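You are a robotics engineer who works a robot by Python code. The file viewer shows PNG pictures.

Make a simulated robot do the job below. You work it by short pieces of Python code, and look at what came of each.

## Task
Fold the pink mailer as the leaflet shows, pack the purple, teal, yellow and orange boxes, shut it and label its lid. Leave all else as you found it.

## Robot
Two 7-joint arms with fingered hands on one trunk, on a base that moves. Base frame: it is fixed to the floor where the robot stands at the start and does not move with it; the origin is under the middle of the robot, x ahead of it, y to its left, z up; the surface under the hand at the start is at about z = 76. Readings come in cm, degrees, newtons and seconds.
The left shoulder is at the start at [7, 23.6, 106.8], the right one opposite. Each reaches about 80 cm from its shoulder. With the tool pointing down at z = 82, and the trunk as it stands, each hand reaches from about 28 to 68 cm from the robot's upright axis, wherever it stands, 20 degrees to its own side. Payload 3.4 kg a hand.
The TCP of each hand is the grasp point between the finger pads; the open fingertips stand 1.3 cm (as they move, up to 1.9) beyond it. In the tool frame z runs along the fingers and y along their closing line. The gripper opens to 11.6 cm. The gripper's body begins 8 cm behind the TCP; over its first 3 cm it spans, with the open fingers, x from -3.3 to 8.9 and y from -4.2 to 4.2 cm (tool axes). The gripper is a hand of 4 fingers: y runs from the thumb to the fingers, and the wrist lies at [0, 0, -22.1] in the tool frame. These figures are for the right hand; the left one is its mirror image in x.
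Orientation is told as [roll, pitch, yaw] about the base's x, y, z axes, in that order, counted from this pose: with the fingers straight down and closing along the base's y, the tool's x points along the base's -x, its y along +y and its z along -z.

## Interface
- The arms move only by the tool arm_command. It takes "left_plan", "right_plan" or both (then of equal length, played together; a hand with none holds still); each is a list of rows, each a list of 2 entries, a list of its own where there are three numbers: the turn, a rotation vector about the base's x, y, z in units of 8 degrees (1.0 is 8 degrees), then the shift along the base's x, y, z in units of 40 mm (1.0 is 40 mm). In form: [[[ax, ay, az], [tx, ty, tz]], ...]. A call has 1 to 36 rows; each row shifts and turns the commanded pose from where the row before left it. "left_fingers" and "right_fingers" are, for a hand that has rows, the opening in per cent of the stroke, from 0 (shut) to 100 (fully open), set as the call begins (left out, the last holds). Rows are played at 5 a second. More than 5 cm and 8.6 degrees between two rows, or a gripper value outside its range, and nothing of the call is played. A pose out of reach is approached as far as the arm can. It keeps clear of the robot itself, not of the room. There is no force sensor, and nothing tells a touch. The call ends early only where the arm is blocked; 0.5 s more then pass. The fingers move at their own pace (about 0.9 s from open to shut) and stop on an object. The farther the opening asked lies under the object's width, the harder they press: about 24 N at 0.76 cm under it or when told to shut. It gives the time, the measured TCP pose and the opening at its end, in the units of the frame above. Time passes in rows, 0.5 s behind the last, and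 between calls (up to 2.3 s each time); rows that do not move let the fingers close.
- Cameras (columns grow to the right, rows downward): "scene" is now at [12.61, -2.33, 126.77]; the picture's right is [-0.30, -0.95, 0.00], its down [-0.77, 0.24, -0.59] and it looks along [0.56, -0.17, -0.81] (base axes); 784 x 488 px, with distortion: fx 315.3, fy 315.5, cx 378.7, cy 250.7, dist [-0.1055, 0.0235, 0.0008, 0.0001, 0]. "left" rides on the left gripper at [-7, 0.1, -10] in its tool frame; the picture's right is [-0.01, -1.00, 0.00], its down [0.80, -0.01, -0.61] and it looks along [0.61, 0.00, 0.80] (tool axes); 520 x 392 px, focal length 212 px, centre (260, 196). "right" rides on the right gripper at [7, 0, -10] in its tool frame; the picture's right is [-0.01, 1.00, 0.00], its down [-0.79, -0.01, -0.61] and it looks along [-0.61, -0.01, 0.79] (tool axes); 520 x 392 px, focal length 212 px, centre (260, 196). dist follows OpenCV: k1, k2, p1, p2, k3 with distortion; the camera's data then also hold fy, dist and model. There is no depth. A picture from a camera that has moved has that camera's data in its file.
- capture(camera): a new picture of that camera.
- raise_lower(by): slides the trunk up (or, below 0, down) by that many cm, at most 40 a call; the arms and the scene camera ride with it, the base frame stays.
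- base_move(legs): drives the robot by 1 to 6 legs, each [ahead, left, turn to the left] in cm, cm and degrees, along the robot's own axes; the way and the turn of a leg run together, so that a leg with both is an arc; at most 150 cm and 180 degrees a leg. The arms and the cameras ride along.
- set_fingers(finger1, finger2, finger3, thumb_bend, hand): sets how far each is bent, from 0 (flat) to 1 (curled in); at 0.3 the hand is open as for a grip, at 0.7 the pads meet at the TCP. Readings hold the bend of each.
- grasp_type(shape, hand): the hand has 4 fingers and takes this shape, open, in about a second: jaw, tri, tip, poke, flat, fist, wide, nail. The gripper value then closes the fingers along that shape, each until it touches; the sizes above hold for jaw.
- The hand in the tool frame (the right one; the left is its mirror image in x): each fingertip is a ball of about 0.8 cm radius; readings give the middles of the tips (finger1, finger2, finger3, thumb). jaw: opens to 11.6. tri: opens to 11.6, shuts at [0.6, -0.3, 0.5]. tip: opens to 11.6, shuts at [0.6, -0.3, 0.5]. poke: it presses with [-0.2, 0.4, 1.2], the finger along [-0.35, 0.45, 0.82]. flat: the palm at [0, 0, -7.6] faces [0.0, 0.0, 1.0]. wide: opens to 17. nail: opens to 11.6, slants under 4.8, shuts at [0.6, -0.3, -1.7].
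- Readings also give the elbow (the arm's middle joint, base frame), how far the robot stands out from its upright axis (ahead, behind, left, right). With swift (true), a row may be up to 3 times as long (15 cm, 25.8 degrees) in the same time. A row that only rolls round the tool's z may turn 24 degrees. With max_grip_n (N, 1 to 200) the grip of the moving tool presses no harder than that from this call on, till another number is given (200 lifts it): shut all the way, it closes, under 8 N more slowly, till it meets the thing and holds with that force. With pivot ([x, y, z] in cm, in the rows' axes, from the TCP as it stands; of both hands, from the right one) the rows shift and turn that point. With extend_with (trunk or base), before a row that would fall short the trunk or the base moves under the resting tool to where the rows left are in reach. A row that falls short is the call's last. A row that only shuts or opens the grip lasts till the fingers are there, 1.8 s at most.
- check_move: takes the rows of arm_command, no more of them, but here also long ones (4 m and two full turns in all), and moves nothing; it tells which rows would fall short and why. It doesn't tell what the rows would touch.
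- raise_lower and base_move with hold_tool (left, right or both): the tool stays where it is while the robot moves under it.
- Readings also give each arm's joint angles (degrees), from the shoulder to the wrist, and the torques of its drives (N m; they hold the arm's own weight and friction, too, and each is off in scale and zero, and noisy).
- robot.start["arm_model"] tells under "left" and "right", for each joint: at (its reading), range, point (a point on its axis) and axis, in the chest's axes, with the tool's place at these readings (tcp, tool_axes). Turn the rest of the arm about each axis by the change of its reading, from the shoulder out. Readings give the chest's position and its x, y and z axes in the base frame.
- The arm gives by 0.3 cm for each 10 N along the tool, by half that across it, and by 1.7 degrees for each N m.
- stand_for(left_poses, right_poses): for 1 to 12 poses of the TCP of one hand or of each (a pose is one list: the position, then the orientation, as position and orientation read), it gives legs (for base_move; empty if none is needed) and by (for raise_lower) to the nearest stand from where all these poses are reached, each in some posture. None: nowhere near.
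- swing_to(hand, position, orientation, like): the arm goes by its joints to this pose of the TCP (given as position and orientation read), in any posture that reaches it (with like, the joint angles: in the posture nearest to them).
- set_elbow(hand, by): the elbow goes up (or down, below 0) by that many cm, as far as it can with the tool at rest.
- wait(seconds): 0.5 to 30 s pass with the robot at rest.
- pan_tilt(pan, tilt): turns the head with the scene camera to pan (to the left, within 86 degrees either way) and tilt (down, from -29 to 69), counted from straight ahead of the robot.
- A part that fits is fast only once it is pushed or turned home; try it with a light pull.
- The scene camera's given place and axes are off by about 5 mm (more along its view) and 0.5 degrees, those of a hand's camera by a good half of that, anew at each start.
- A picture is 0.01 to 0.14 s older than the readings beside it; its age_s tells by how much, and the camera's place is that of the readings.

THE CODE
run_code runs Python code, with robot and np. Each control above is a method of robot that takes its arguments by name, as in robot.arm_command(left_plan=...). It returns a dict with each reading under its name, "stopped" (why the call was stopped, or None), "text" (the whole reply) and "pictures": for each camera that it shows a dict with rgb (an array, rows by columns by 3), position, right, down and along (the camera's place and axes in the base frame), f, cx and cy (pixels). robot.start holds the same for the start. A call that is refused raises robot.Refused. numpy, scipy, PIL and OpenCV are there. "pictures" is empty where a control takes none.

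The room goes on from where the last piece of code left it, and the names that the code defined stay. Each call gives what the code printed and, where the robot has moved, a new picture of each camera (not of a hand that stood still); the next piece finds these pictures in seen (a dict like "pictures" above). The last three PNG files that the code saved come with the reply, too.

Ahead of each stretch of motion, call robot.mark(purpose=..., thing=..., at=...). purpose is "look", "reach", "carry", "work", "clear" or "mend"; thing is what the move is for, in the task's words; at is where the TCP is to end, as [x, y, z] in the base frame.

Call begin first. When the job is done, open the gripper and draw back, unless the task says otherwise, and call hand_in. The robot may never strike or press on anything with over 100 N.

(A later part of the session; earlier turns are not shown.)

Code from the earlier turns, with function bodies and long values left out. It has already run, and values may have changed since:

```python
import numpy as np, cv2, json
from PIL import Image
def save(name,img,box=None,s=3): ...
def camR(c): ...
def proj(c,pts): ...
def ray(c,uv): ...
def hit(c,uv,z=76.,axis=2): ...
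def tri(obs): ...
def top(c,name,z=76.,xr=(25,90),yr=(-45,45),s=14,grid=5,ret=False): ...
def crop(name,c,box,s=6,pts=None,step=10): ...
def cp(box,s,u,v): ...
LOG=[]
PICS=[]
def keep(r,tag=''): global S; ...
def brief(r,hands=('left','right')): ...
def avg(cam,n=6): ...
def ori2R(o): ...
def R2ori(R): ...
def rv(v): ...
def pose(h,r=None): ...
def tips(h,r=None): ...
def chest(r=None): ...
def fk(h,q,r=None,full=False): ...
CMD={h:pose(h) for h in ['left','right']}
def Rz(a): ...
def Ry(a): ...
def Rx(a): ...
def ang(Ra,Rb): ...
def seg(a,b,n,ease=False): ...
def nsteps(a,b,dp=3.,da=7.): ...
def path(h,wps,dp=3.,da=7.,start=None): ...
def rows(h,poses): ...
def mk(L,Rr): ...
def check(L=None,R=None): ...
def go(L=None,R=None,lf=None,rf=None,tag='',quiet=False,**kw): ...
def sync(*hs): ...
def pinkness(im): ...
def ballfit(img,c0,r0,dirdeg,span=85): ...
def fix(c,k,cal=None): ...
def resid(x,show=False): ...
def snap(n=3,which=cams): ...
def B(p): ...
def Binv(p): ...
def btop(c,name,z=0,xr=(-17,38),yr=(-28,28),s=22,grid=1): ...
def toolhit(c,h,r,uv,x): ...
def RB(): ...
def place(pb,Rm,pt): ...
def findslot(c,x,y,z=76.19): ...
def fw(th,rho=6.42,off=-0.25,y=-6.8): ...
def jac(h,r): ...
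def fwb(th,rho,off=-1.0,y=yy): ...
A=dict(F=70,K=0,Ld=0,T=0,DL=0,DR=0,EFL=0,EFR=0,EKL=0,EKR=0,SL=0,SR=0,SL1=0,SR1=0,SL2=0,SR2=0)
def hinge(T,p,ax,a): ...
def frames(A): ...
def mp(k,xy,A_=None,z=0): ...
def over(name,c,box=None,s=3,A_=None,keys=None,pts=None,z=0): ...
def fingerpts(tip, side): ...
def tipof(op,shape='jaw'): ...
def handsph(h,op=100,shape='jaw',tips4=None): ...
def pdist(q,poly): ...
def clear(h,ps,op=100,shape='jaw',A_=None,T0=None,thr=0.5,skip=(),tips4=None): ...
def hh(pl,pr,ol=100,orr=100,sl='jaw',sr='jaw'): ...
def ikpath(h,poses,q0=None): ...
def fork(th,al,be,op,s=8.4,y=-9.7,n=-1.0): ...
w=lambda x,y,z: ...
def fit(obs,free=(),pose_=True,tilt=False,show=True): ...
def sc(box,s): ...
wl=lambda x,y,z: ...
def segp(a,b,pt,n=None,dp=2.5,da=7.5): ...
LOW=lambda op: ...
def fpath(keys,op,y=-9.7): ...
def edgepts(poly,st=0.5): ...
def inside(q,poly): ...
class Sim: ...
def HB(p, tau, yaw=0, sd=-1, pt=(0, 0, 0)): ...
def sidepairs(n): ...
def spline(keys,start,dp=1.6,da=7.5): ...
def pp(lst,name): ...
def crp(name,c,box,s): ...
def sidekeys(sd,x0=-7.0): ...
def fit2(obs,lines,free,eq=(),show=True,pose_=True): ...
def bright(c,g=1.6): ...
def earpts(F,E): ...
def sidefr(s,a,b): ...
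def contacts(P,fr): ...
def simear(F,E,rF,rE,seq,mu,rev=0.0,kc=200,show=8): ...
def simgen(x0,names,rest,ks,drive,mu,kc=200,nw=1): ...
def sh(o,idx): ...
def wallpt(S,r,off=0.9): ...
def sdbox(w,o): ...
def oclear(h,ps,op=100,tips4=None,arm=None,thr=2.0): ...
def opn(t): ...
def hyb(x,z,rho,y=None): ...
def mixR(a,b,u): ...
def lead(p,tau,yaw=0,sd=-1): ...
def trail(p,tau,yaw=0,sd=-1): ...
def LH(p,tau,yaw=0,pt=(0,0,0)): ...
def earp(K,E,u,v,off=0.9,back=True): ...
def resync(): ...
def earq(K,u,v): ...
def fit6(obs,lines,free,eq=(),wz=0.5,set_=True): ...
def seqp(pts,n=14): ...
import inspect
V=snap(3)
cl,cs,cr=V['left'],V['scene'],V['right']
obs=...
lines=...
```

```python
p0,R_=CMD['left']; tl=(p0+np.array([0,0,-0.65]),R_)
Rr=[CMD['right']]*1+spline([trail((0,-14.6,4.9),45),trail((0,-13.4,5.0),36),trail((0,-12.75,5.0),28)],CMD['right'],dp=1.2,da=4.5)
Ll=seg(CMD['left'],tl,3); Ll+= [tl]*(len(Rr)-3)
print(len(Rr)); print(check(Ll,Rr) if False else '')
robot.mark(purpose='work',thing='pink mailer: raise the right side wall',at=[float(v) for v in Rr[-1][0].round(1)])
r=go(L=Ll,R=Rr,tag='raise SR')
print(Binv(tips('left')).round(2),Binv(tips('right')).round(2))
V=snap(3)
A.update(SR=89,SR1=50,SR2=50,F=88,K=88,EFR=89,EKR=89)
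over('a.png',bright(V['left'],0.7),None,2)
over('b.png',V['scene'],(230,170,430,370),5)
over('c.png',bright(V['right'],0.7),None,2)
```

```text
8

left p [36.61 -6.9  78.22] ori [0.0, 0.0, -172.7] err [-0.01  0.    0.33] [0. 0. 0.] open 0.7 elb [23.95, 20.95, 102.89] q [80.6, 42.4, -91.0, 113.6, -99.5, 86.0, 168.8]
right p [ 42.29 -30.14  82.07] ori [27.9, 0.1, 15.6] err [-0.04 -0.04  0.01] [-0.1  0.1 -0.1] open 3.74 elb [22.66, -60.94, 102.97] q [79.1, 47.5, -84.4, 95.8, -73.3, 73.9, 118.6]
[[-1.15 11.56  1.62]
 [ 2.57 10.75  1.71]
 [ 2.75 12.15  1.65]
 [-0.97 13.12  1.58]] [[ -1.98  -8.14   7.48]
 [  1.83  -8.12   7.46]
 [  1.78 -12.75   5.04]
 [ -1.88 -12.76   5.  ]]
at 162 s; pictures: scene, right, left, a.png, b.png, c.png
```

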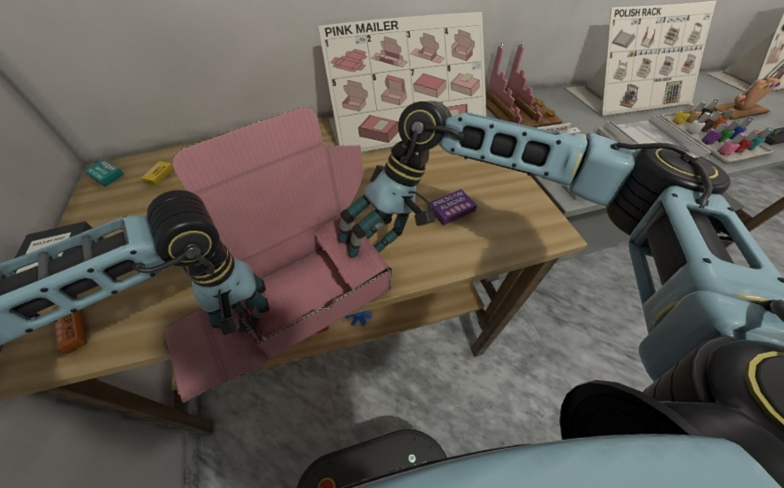

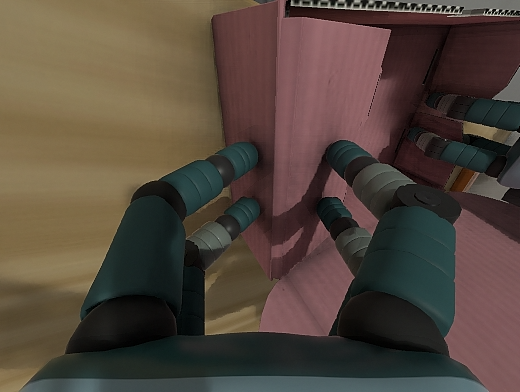

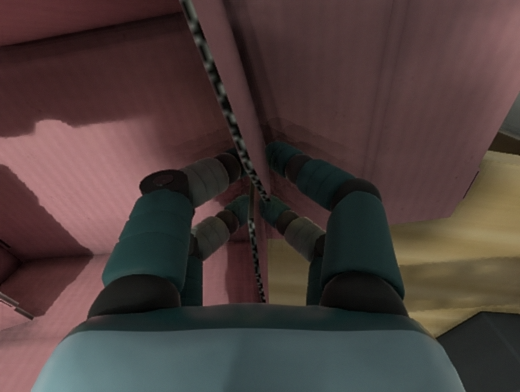

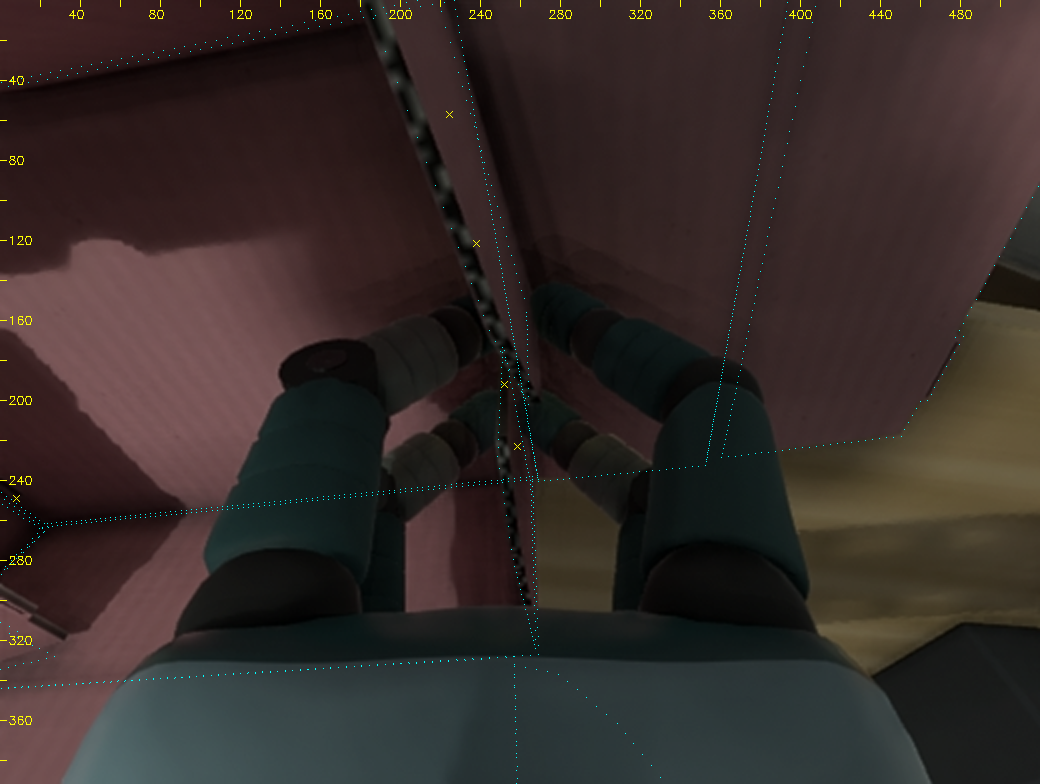

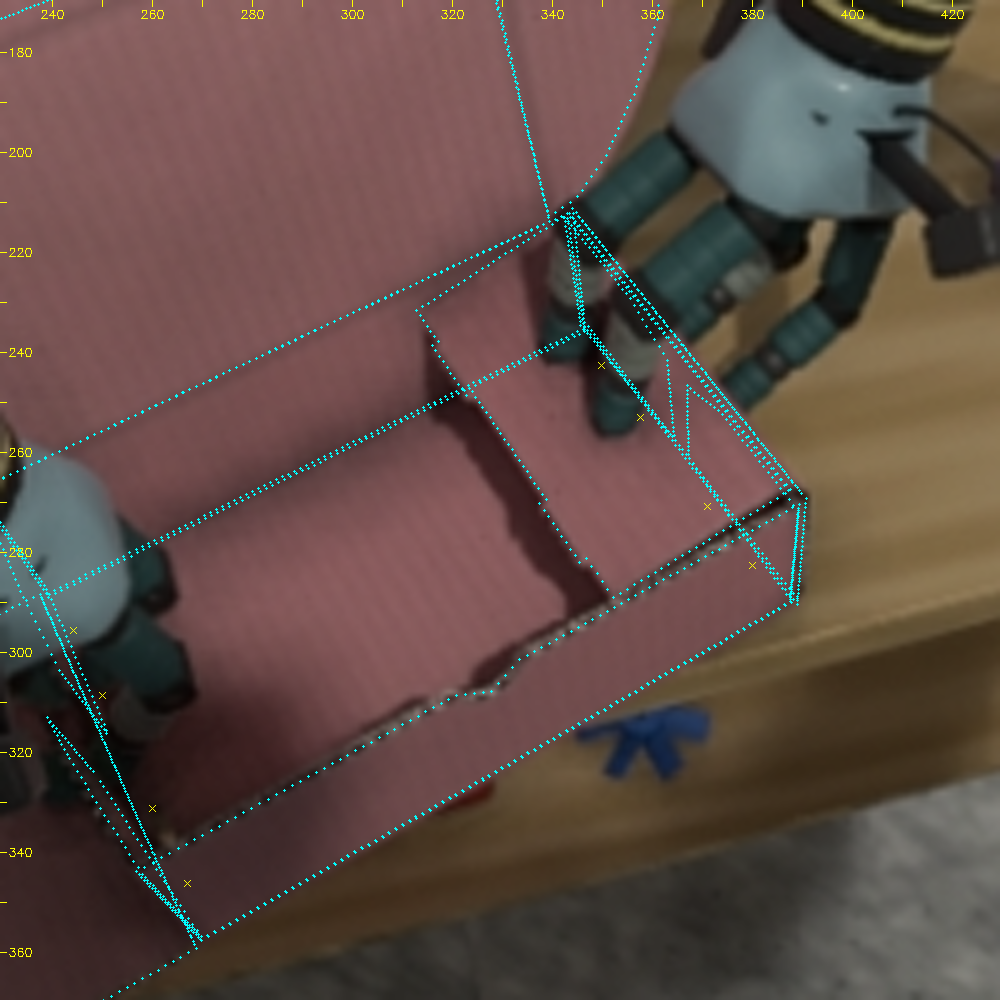

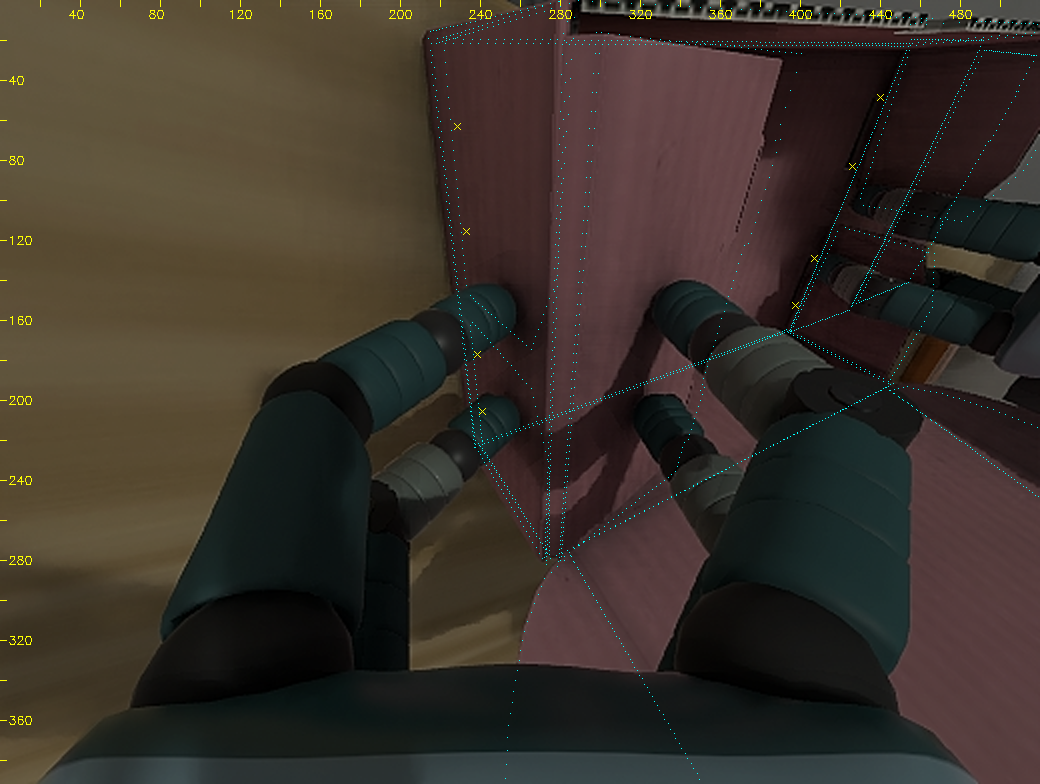

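```python
Rr=spline([trail((0,-12.65,4.2),19),trail((0,-12.62,3.2),14)],CMD['right'],dp=0.9,da=4.5)
print(len(Rr))
robot.mark(purpose='work',thing='pink mailer: roll the right inner wall in',at=[float(v) for v in Rr[-1][0].round(1)])
r=go(R=Rr,tag='roll')
print(Binv(tips('right')).round(2))
if abs(pose('right')[0]-CMD['right'][0]).max()<0.3:
    r=keep(robot.set_fingers(finger1=0.85,finger2=0.85,hand='right'),'lead close')
    print(r['right_bend'],r['right_fingertips'],r['right_position'],Binv(tips('right')).round(2))
V=snap(3)
A.update(SR=90,SR1=88,SR2=92)
over('a.png',bright(V['left'],0.6),(0,100,160,340),4)
crp('b.png',bright(V['scene'],0.7),(300,180,430,320),7)
over('c.png',bright(V['right'],0.7),None,2)
```

```text
5
left p [36.61 -6.91 78.21] ori [0.0, 0.0, -172.7] err [-0.01 -0.01  0.32] [0. 0. 0.] open 0.7 elb [23.95, 20.95, 102.89] q [80.5, 42.4, -91.0, 113.6, -99.5, 86.0, 168.8]
right p [ 42.36 -29.94  79.99] ori [14.2, -0.1, 15.7] err [ 0.11 -0.14 -0.13] [ 0.2 -0.   0. ] open 3.74 elb [24.26, -58.64, 103.96] q [82.9, 42.0, -89.8, 98.1, -84.9, 77.1, 129.0]
[[ -1.82  -7.68   4.39]
 [  1.89  -7.7    4.2 ]
 [  1.98 -12.74   3.14]
 [ -1.87 -12.72   3.1 ]]
[0.64, 0.56, 0.68, 0.67] [[1.85, 1.7, 0.26], [-1.91, 2.78, 0.46], [-1.94, -1.1, 0.59], [1.91, -0.96, 0.25]] [42.26, -29.69, 80.07] [[ -1.8  -10.15   3.99]
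 [  1.96  -9.06   4.06]
 [  1.98 -12.79   2.99]
 [ -1.87 -12.73   3.35]]
at 166 s; pictures: scene, right, a.png, b.png, c.png
```

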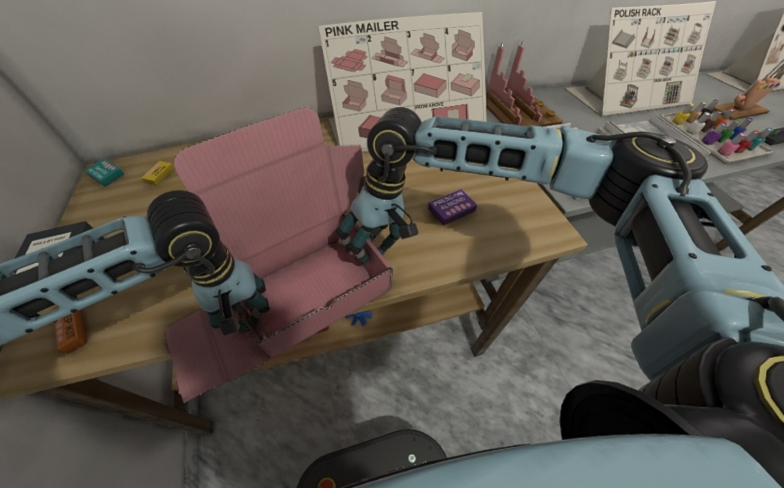

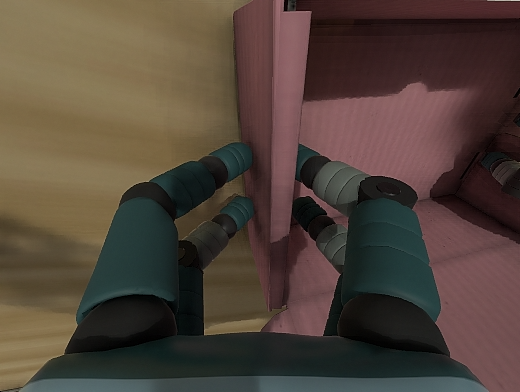

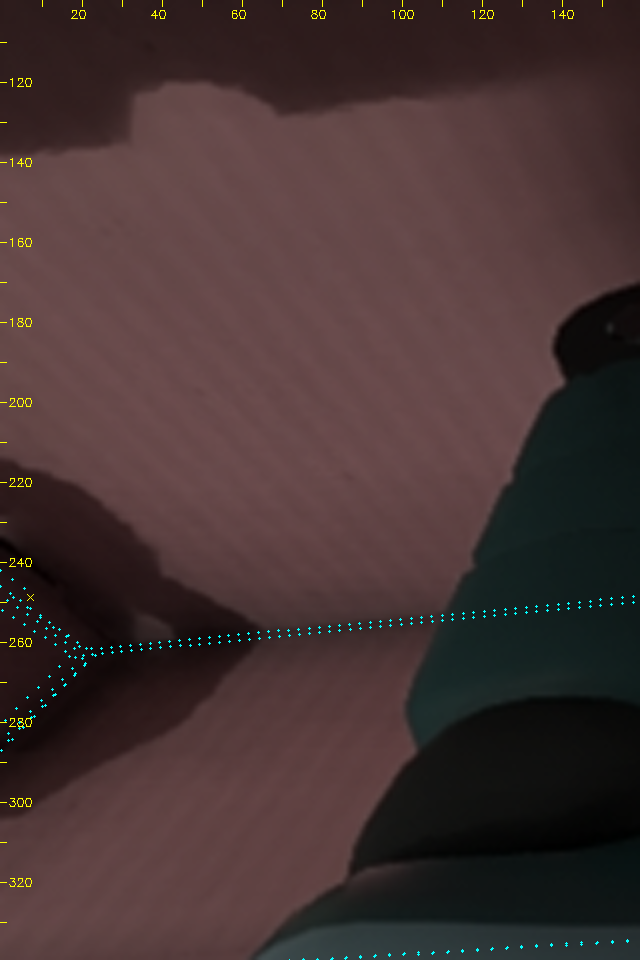

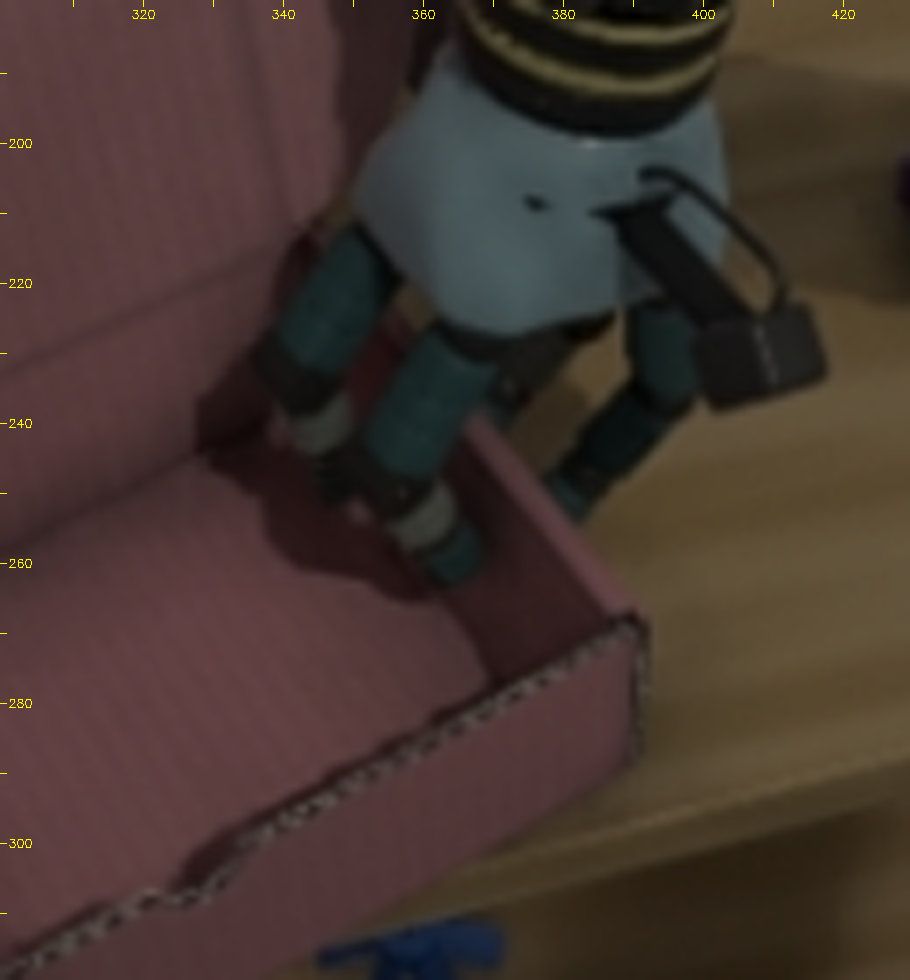

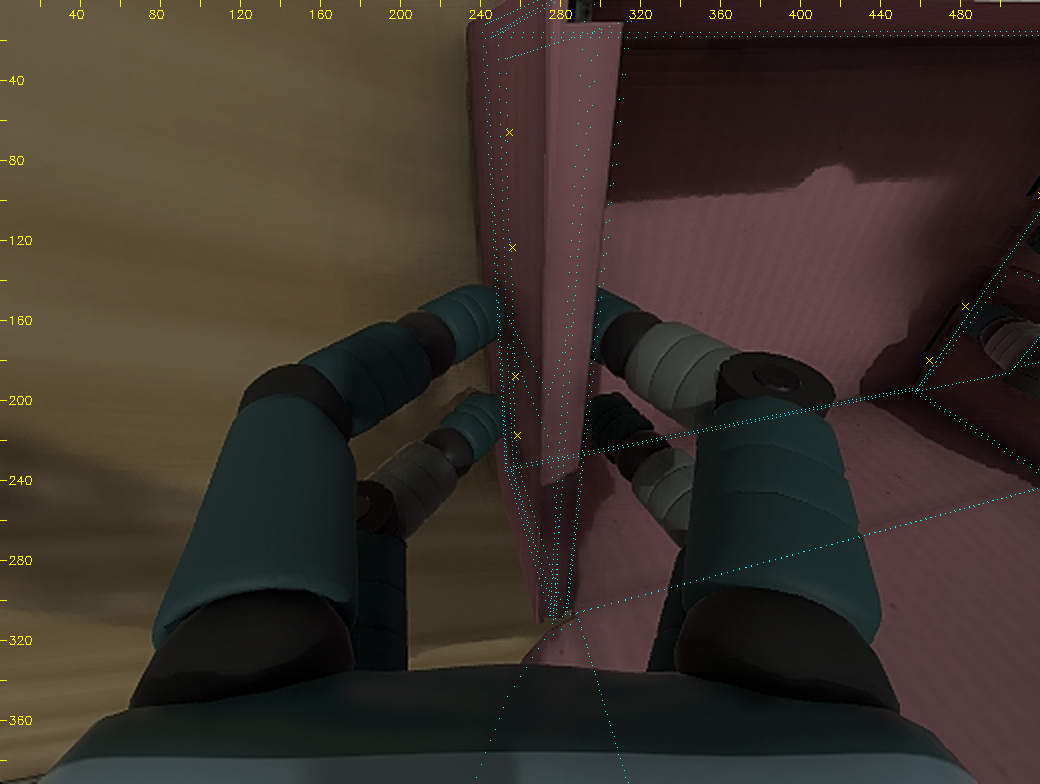

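```python
robot.mark(purpose='work',thing='pink mailer: press the right inner wall out against the ears',at=[float(v) for v in CMD['right'][0].round(1)])
r=go(R=[CMD['right']],rf=0,tag='pinch')
print(r['right_bend'],r['right_fingertips'],Binv(tips('right')).round(2))
V=snap(4)
over('a.png',bright(V['left'],0.55),(0,200,100,310),8)
crp('b.png',bright(V['scene'],0.6),(300,180,430,320),7)
over('c.png',bright(V['right'],0.7),None,2)
```

```text
left p [36.58 -6.91 78.18] ori [0.0, 0.0, -172.7] err [-0.04 -0.01  0.29] [0. 0. 0.] open 0.73 elb [23.95, 20.95, 102.89] q [80.5, 42.4, -91.0, 113.6, -99.5, 85.9, 168.8]
right p [ 42.3  -29.83  79.9 ] ori [14.2, 0.1, 15.6] err [ 0.05 -0.03 -0.22] [ 0.2  0.2 -0.1] open 1.5 elb [24.44, -58.71, 103.92] q [82.9, 41.9, -89.8, 98.1, -84.9, 77.1, 129.1]
[0.63, 0.63, 0.69, 0.65] [[1.91, 1.86, 0.38], [-1.87, 1.85, 0.46], [-1.88, -0.96, 0.65], [2.01, -1.32, 0.3]] [[ -1.86 -10.11   3.75]
 [  1.92 -10.11   3.66]
 [  1.92 -12.78   2.79]
 [ -1.97 -13.21   3.05]]
at 167 s; pictures: scene, a.png, b.png, c.png
```

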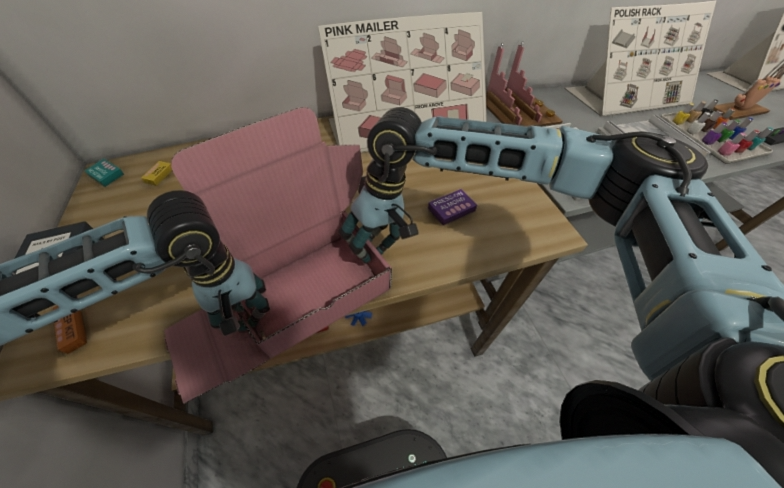

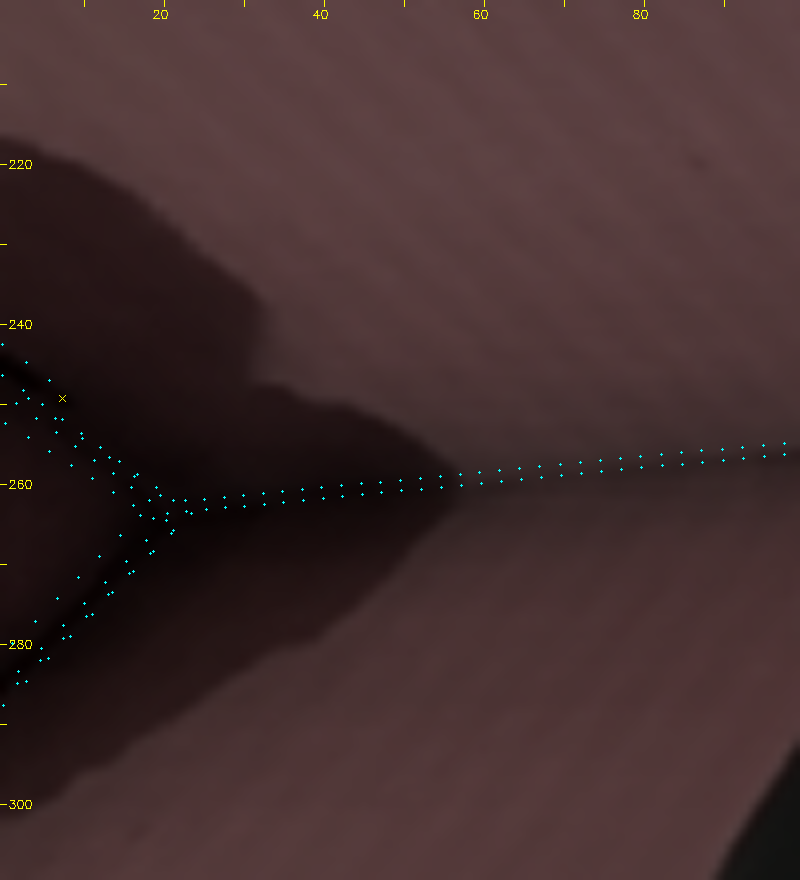

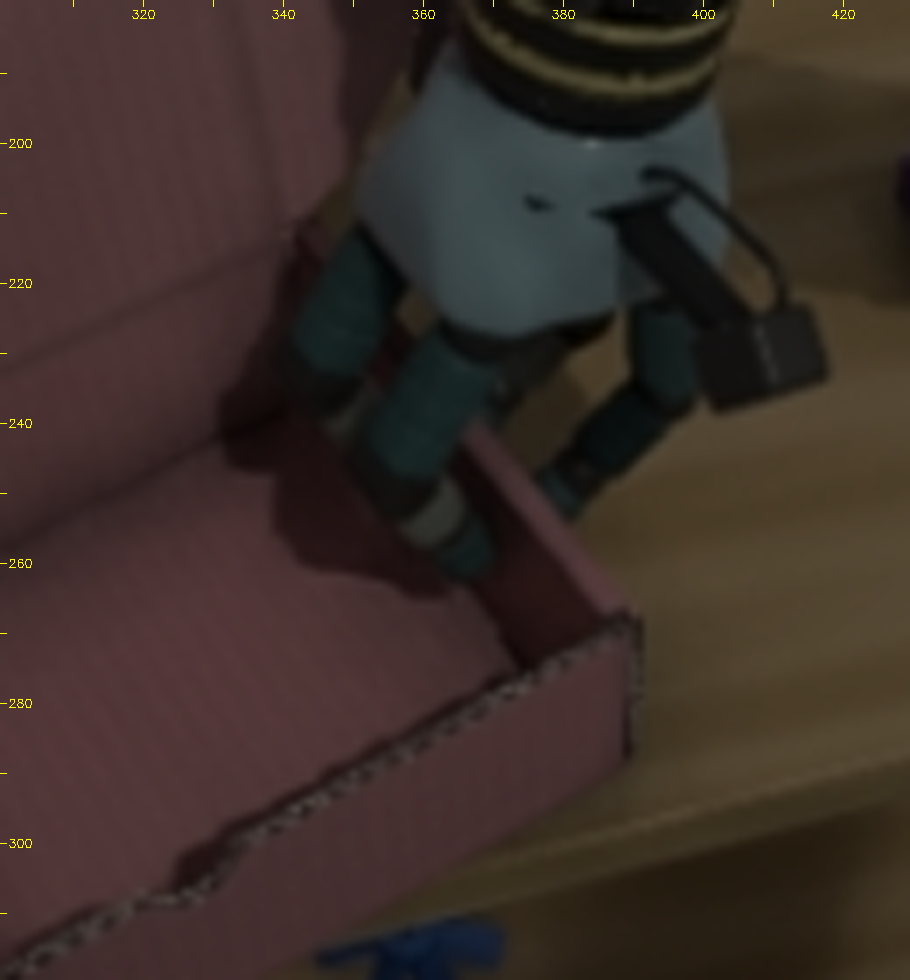

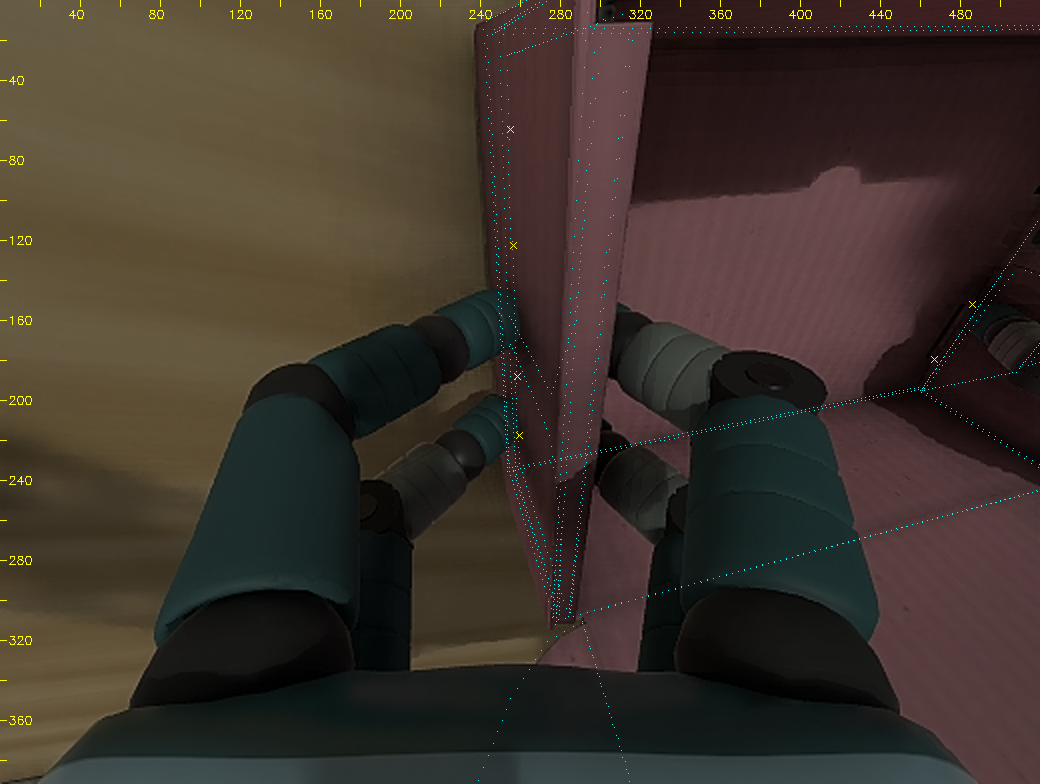

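```python
pt=(0,0.4,0.45)
m=Binv(CMD['right'][0]+CMD['right'][1]@np.array(pt)); print(m.round(2))
Rr=[HB((m[0],m[1]-0.15*u,m[2]-0.65*u),14-26*u,0,-1,pt) for u in np.linspace(0,1,7)[1:]]
print([clear('right',p,4,thr=0.3,skip=('SR','SR2','EFR','EKR')) for p in Rr[-1:]]); 
robot.mark(purpose='work',thing='pink mailer: press the right inner wall down into its slots',at=[float(v) for v in Rr[-1][0].round(1)])
r=go(R=Rr,tag='shear')
print(r['right_bend'],r['right_fingertips'],Binv(tips('right')).round(2))
Vp=V; V=snap(4)
a=crop(None,bright(Vp['left'],0.45),(0,220,60,300),8,step=10); b=crop(None,bright(V['left'],0.45),(0,220,60,300),8,step=10)
Image.fromarray(np.hstack([a,b])).save('a.png')
crp('b.png',bright(V['scene'],0.6),(300,180,430,320),7)
over('c.png',bright(V['right'],0.7),None,2)
```

```text
[ -0.   -11.47   3.54]
['']
left p [36.54 -6.71 78.1 ] ori [0.1, 0.0, -172.7] err [-0.08  0.19  0.21] [-0.1 -0.   0. ] open 0.71 elb [23.95, 21.16, 102.81] q [80.5, 42.4, -91.1, 113.5, -99.5, 85.9, 168.8]
right p [ 42.25 -29.7   79.83] ori [-11.8, 0.0, 15.4] err [0.02 0.05 0.18] [ 0.2  0.1 -0.3] open 1.29 elb [28.02, -52.54, 106.4] q [89.8, 27.4, -98.4, 97.2, -98.1, 91.0, 145.0]
[0.69, 0.68, 0.71, 0.67] [[1.98, 1.2, 0.04], [-1.93, 1.19, 0.09], [-1.97, -0.59, 0.57], [1.94, -0.72, 0.23]] [[ -1.94 -10.7    3.31]
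 [  1.97 -10.74   3.26]
 [  2.   -12.58   3.15]
 [ -1.91 -12.61   3.51]]
at 169 s; pictures: scene, right, a.png, b.png, c.png
```

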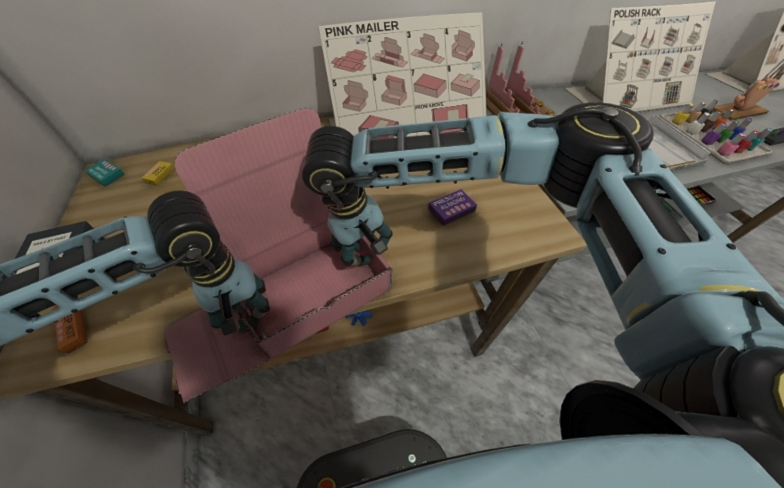

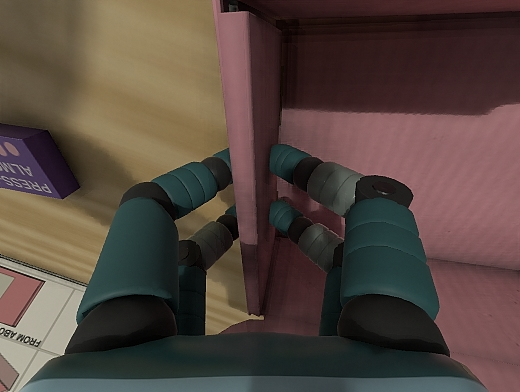

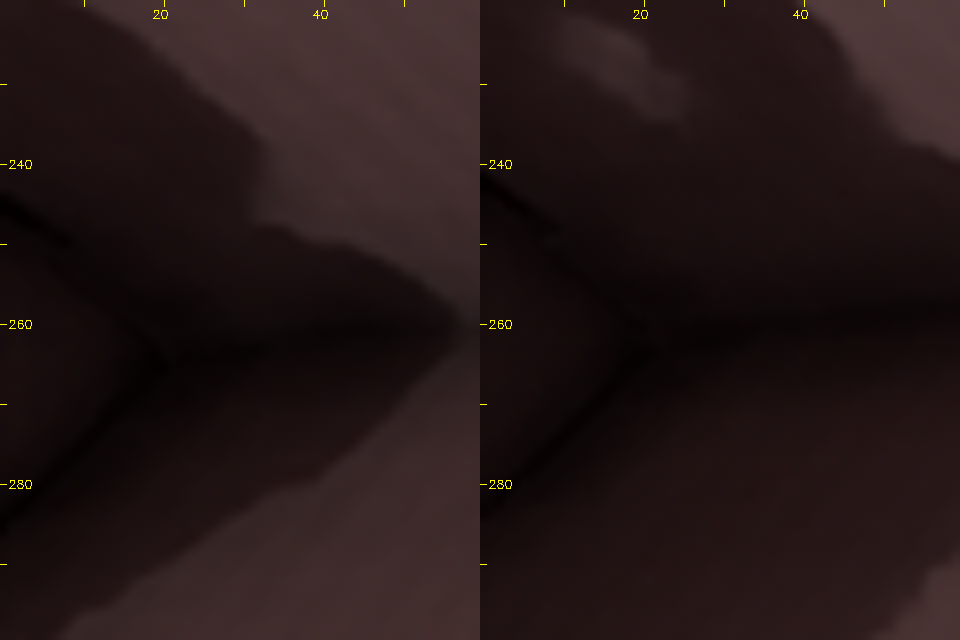

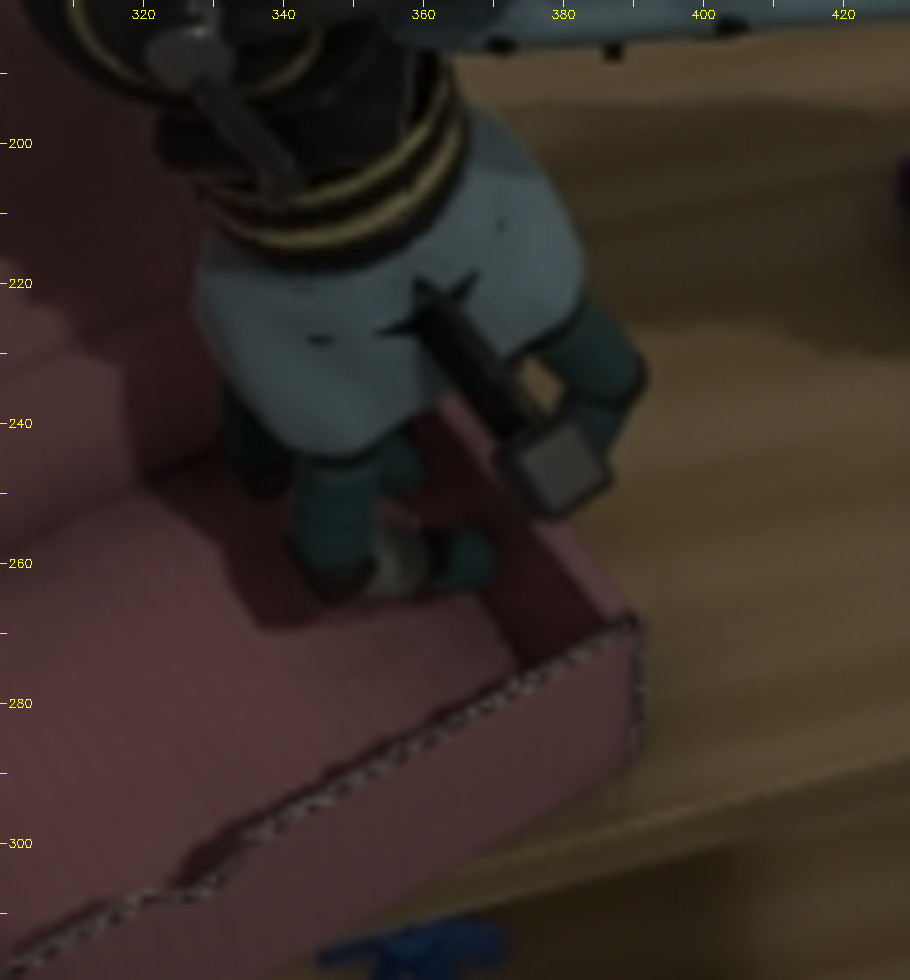

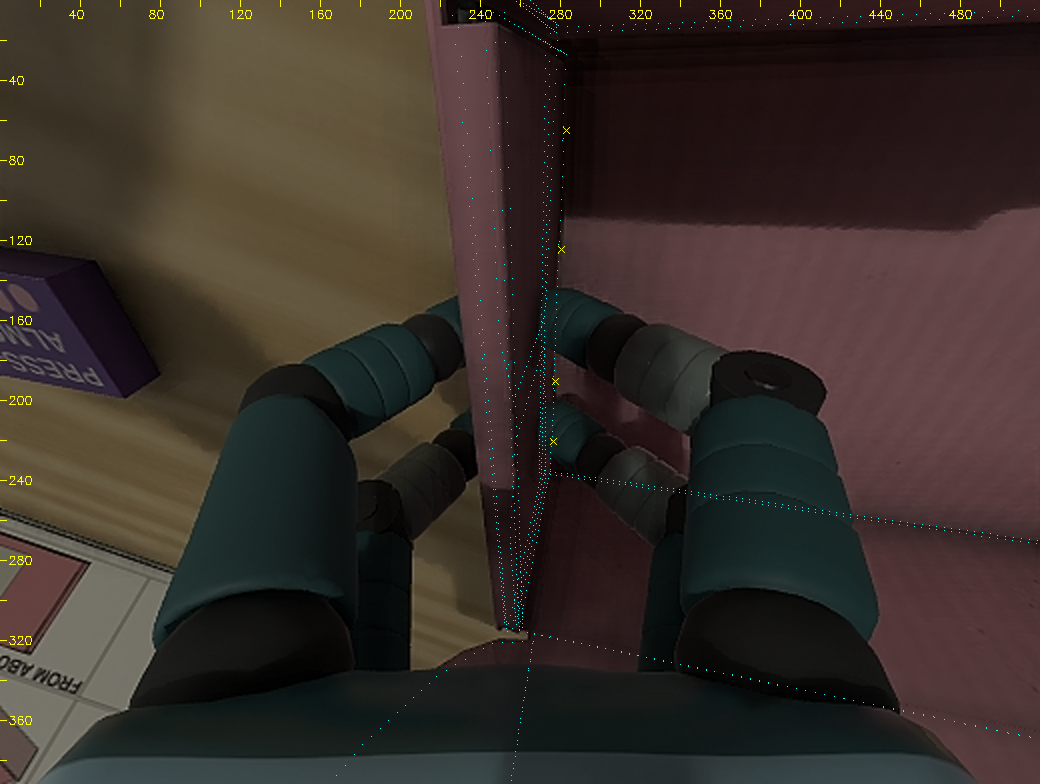

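```python
Vz=snap(12,('right','left'))
def stretch(c,box,s,lo=0,hi=70,g=0.8):
    im=c['rgb'][box[1]:box[3],box[0]:box[2]].astype(float)
    im=np.clip((im-lo)/(hi-lo),0,1)**g*255
    return cv2.resize(im.astype(np.uint8),None,fx=s,fy=s,interpolation=cv2.INTER_CUBIC)
Image.fromarray(stretch(Vz['right'],(250,10,320,150),7,0,80)).save('a.png')
Image.fromarray(np.hstack([stretch(Vp['left'],(0,225,40,290),12,0,40),stretch(Vz['left'],(0,225,40,290),12,0,40)])).save('b.png')
print(Vz['right']['rgb'].dtype)
```

```text
uint8
at 169 s; pictures: a.png, b.png
```

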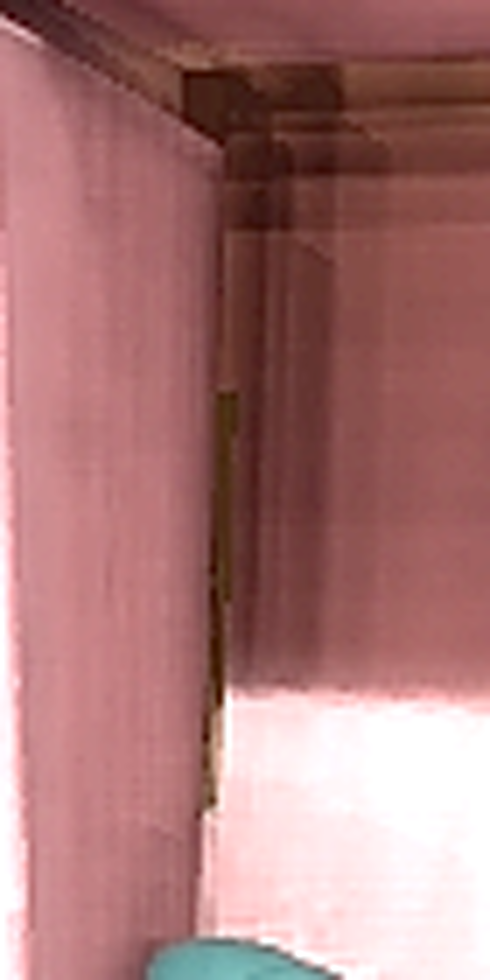

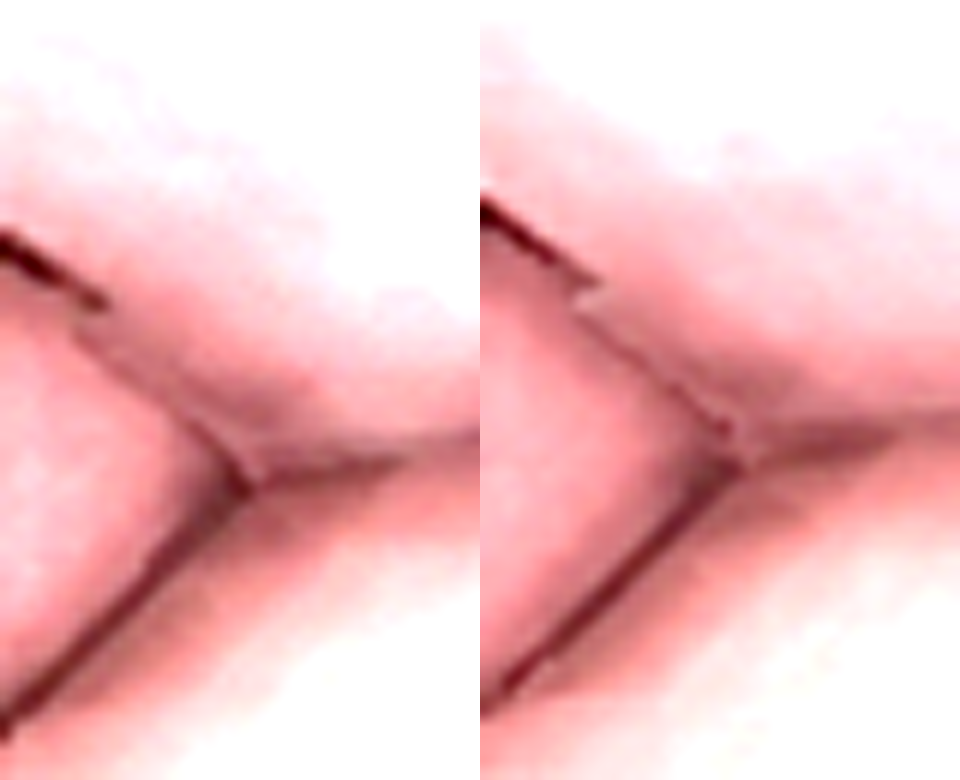

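```python
def st2(c,box,s,lo=0,hi=70,g=0.8):
    c2=dict(c); c2['rgb']=(np.clip((c['rgb'].astype(float)-lo)/(hi-lo),0,1)**g*255).astype(np.uint8); return c2
a=crop(None,st2(Vz['right'],None,1,0,140),(235,285,280,330),14,step=10)
b=crop(None,st2(Vz['right'],None,1,0,160),(205,0,265,45),14,step=10)
Image.fromarray(np.hstack([a,b])).save('a.png')
V98=[p for p in PICS][-7][1]
print(len(PICS))
for i in range(-9,0): print(i,PICS[i][0].get('clock'),list(PICS[i][1].keys()))
```

```text
49
-9 155.3 ['scene', 'left', 'right']
-8 155.3 ['scene', 'left', 'right']
-7 157.9 ['scene', 'left', 'right']
-6 159.4 ['scene', 'left', 'right']
-5 161.7 ['scene', 'left', 'right']
-4 165.9 ['scene', 'left', 'right']
-3 166.8 ['scene', 'left', 'right']
-2 169.1 ['scene', 'left', 'right']
-1 169.1 ['right', 'left']
at 169 s; pictures: a.png
```

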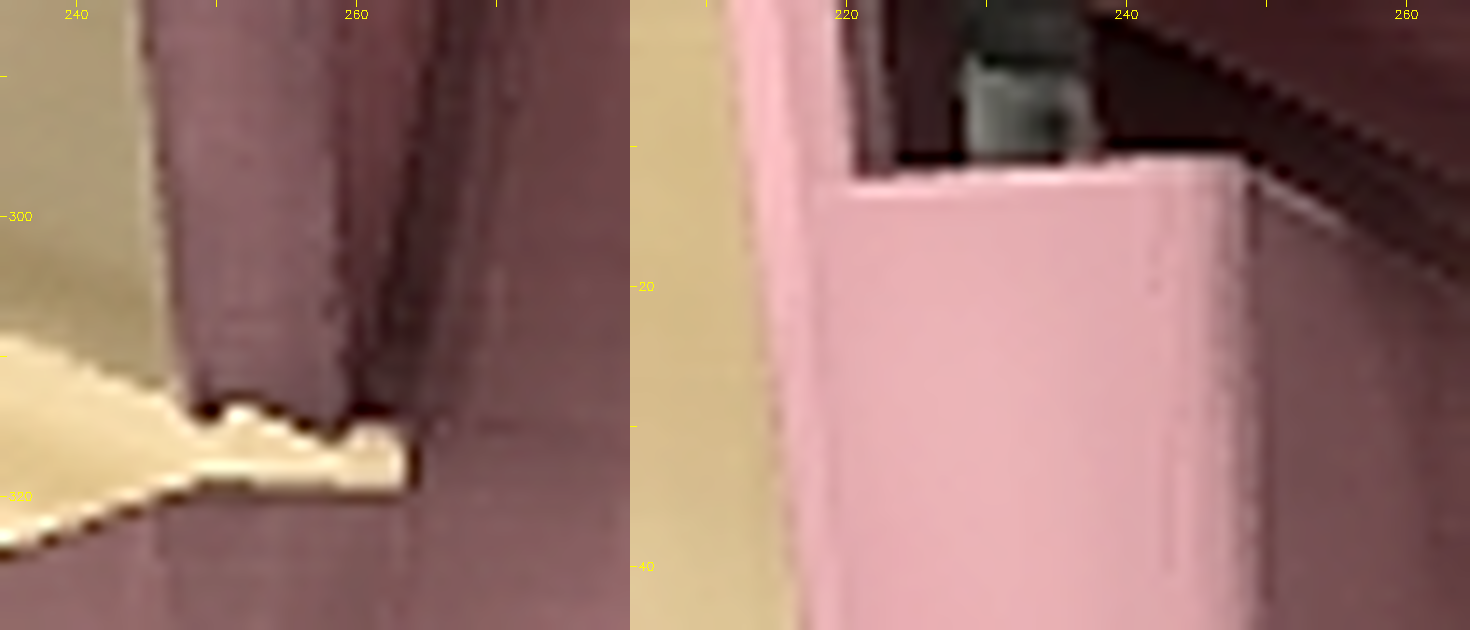

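```python
cp=Vp['right']
a=crop(None,st2(cp,None,1,0,140),(262,285,307,330),14,step=10)
b=crop(None,st2(cp,None,1,0,160),(275,0,335,45),14,step=10)
Image.fromarray(np.hstack([a,b])).save('a.png')
for c in (cp,Vz['right']):
    for s1 in (70,80,90):
        A2=dict(A); A2.update(SR=90,SR1=s1,SR2=180-s1)
        u=proj(c,B(mp('SR1',[(7.4,-18.75),(7.4,-19.35),(-7.4,-18.75),(-7.4,-19.35)],A2,-0.19))); print(s1,u.round(1).tolist(),np.degrees(np.arctan2(*(u[1]-u[0])[::-1])).round(1),np.degrees(np.arctan2(*(u[3]-u[2])[::-1])).round(1))
c=PICS[-9][1]['left']
for uv in [(2,206),(6,206),(28,229.5),(32,229.5),(41.5,243)]:
    d=np.ravel(ray(c,uv)); t=(76.24-c['position'][2])/d[2]; print(uv,Binv(c['position']+t*d).round(2))
c=Vz['right']
for uv in [(280.6,65.7),(283.6,65.7),(278.7,125),(280.8,125),(281.5,31)]:
    d=np.ravel(ray(c,uv)); t=(76.24-c['position'][2])/d[2]; print(uv,Binv(c['position']+t*d).round(2))
print(Binv(c['position']))
```

```text
70 [[276.2, 311.0], [285.5, 311.9], [294.5, 4.8], [321.7, 3.8]] 5.7 -2.1
80 [[276.5, 311.0], [285.7, 310.2], [295.2, 4.8], [321.5, 4.3]] -4.6 -1.0
90 [[276.8, 310.9], [285.5, 308.6], [296.0, 4.7], [320.5, 4.8]] -15.1 0.1
70 [[250.6, 313.8], [258.5, 318.9], [221.6, 6.5], [244.0, 4.4]] 33.1 -5.2
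80 [[250.9, 313.9], [259.5, 317.5], [222.3, 6.4], [247.2, 4.8]] 22.5 -3.7
90 [[251.1, 314.0], [260.3, 315.9], [223.0, 6.4], [249.6, 5.2]] 11.8 -2.5
(2, 206) [  2.45 -11.18   0.  ]
(6, 206) [  2.5  -10.83   0.  ]
(28, 229.5) [  5.42 -11.26   0.  ]
(32, 229.5) [  5.47 -10.88   0.  ]
(41.5, 243) [  7.38 -11.46   0.  ]
(280.6, 65.7) [ -5.55 -11.31   0.  ]
(283.6, 65.7) [ -5.56 -11.16   0.  ]
(278.7, 125) [ -2.44 -11.3    0.  ]
(280.8, 125) [ -2.45 -11.17   0.  ]
(281.5, 31) [ -6.99 -11.33   0.  ]
[-6.92095071 -9.74563668 12.91054435]
at 169 s; pictures: a.png
```

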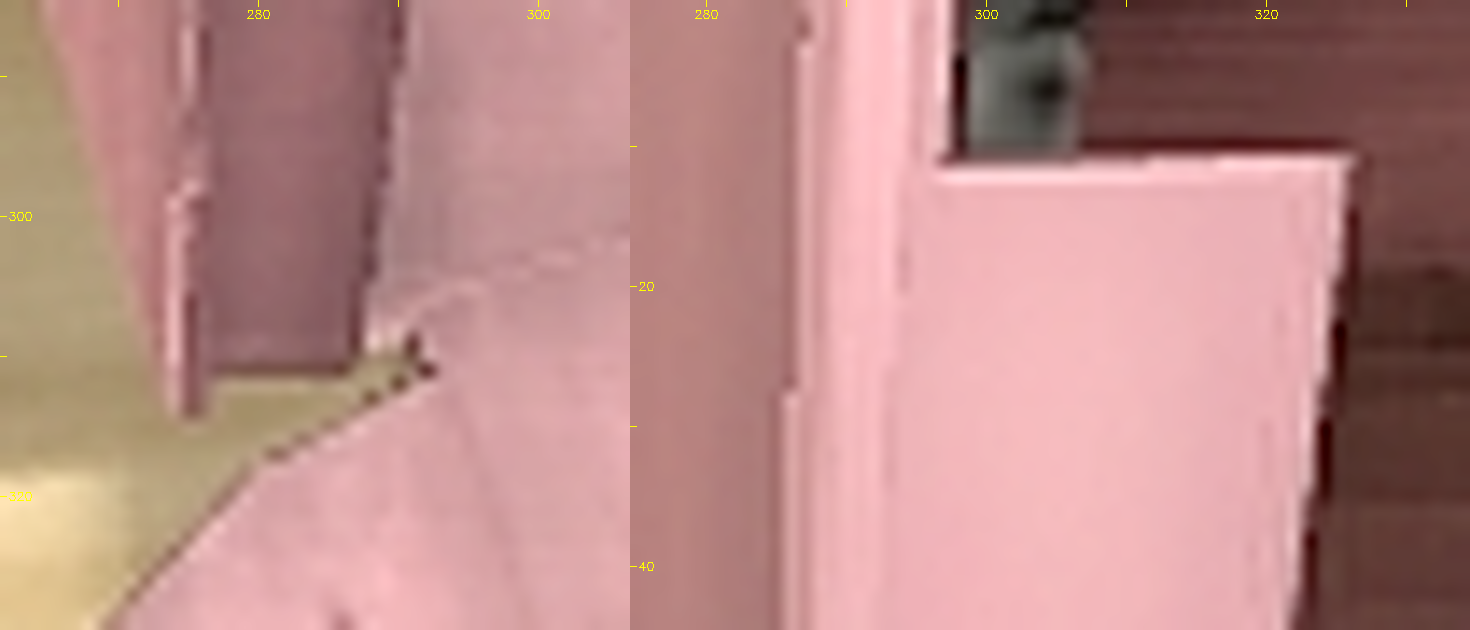

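```python
m=Binv(CMD['right'][0]+CMD['right'][1]@np.array(pt)); print(m.round(2))
Rr=[HB((m[0],m[1],m[2]-1.0*u),-12-5*u,0,-1,pt) for u in np.linspace(0,1,5)[1:]]
robot.mark(purpose='work',thing='pink mailer: press the right inner wall down into its slots',at=[float(v) for v in Rr[-1][0].round(1)])
r=go(R=Rr,tag='shear2')
print(r['right_bend'],r['right_fingertips'],Binv(tips('right')).round(2))
Vp2=Vz; V=snap(8); Vz=V
a=crop(None,st2(V['right'],None,1,0,140),(228,285,273,330),14,step=10)
b=crop(None,st2(V['right'],None,1,0,160),(190,0,250,45),14,step=10)
Image.fromarray(np.hstack([a,b])).save('a.png')
Image.fromarray(np.hstack([stretch(Vp2['left'],(0,225,40,290),12,0,40),stretch(V['left'],(0,225,40,290),12,0,40)])).save('b.png')
Image.fromarray(stretch(V['right'],(250,10,320,150),7,0,80)).save('c.png')
for s1 in (70,80,90):
    A2=dict(A); A2.update(SR=90,SR1=s1,SR2=180-s1)
    u=proj(V['right'],B(mp('SR1',[(7.4,-18.75),(7.4,-19.35),(-7.4,-18.75),(-7.4,-19.35)],A2,-0.19))); print(s1,u.round(1).tolist(),np.degrees(np.arctan2(*(u[1]-u[0])[::-1])).round(1))
```

```text
[ -0.   -11.62   2.89]
left p [36.51 -6.66 78.11] ori [0.1, 0.0, -172.7] err [-0.11  0.24  0.22] [-0.1 -0.   0. ] open 0.71 elb [23.95, 21.16, 102.81] q [80.4, 42.3, -91.1, 113.1, -99.6, 85.8, 168.6]
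right p [ 42.23 -29.51  79.69] ori [-16.9, -0.3, 15.8] err [0.01 0.2  1.01] [ 0.2 -0.3  0.1] open 1.46 elb [28.56, -50.95, 106.57] q [90.3, 23.8, -100.4, 95.9, -100.3, 93.6, 146.9]
[0.7, 0.7, 0.7, 0.66] [[1.97, 0.96, 0.0], [-1.89, 1.01, -0.04], [-1.98, -0.83, 0.48], [1.85, -0.86, 0.21]] [[ -1.91 -10.77   3.16]
 [  1.95 -10.7    3.2 ]
 [  2.05 -12.61   3.24]
 [ -1.79 -12.57   3.49]]
70 [[240.7, 315.3], [247.8, 321.3], [194.9, 12.1], [214.0, 10.5]] 39.7
80 [[240.9, 315.5], [249.0, 319.9], [195.4, 12.1], [218.1, 10.8]] 28.7
90 [[241.1, 315.6], [249.9, 318.4], [196.1, 12.1], [221.3, 11.1]] 17.8
at 171 s; pictures: scene, right, a.png, b.png, c.png
```

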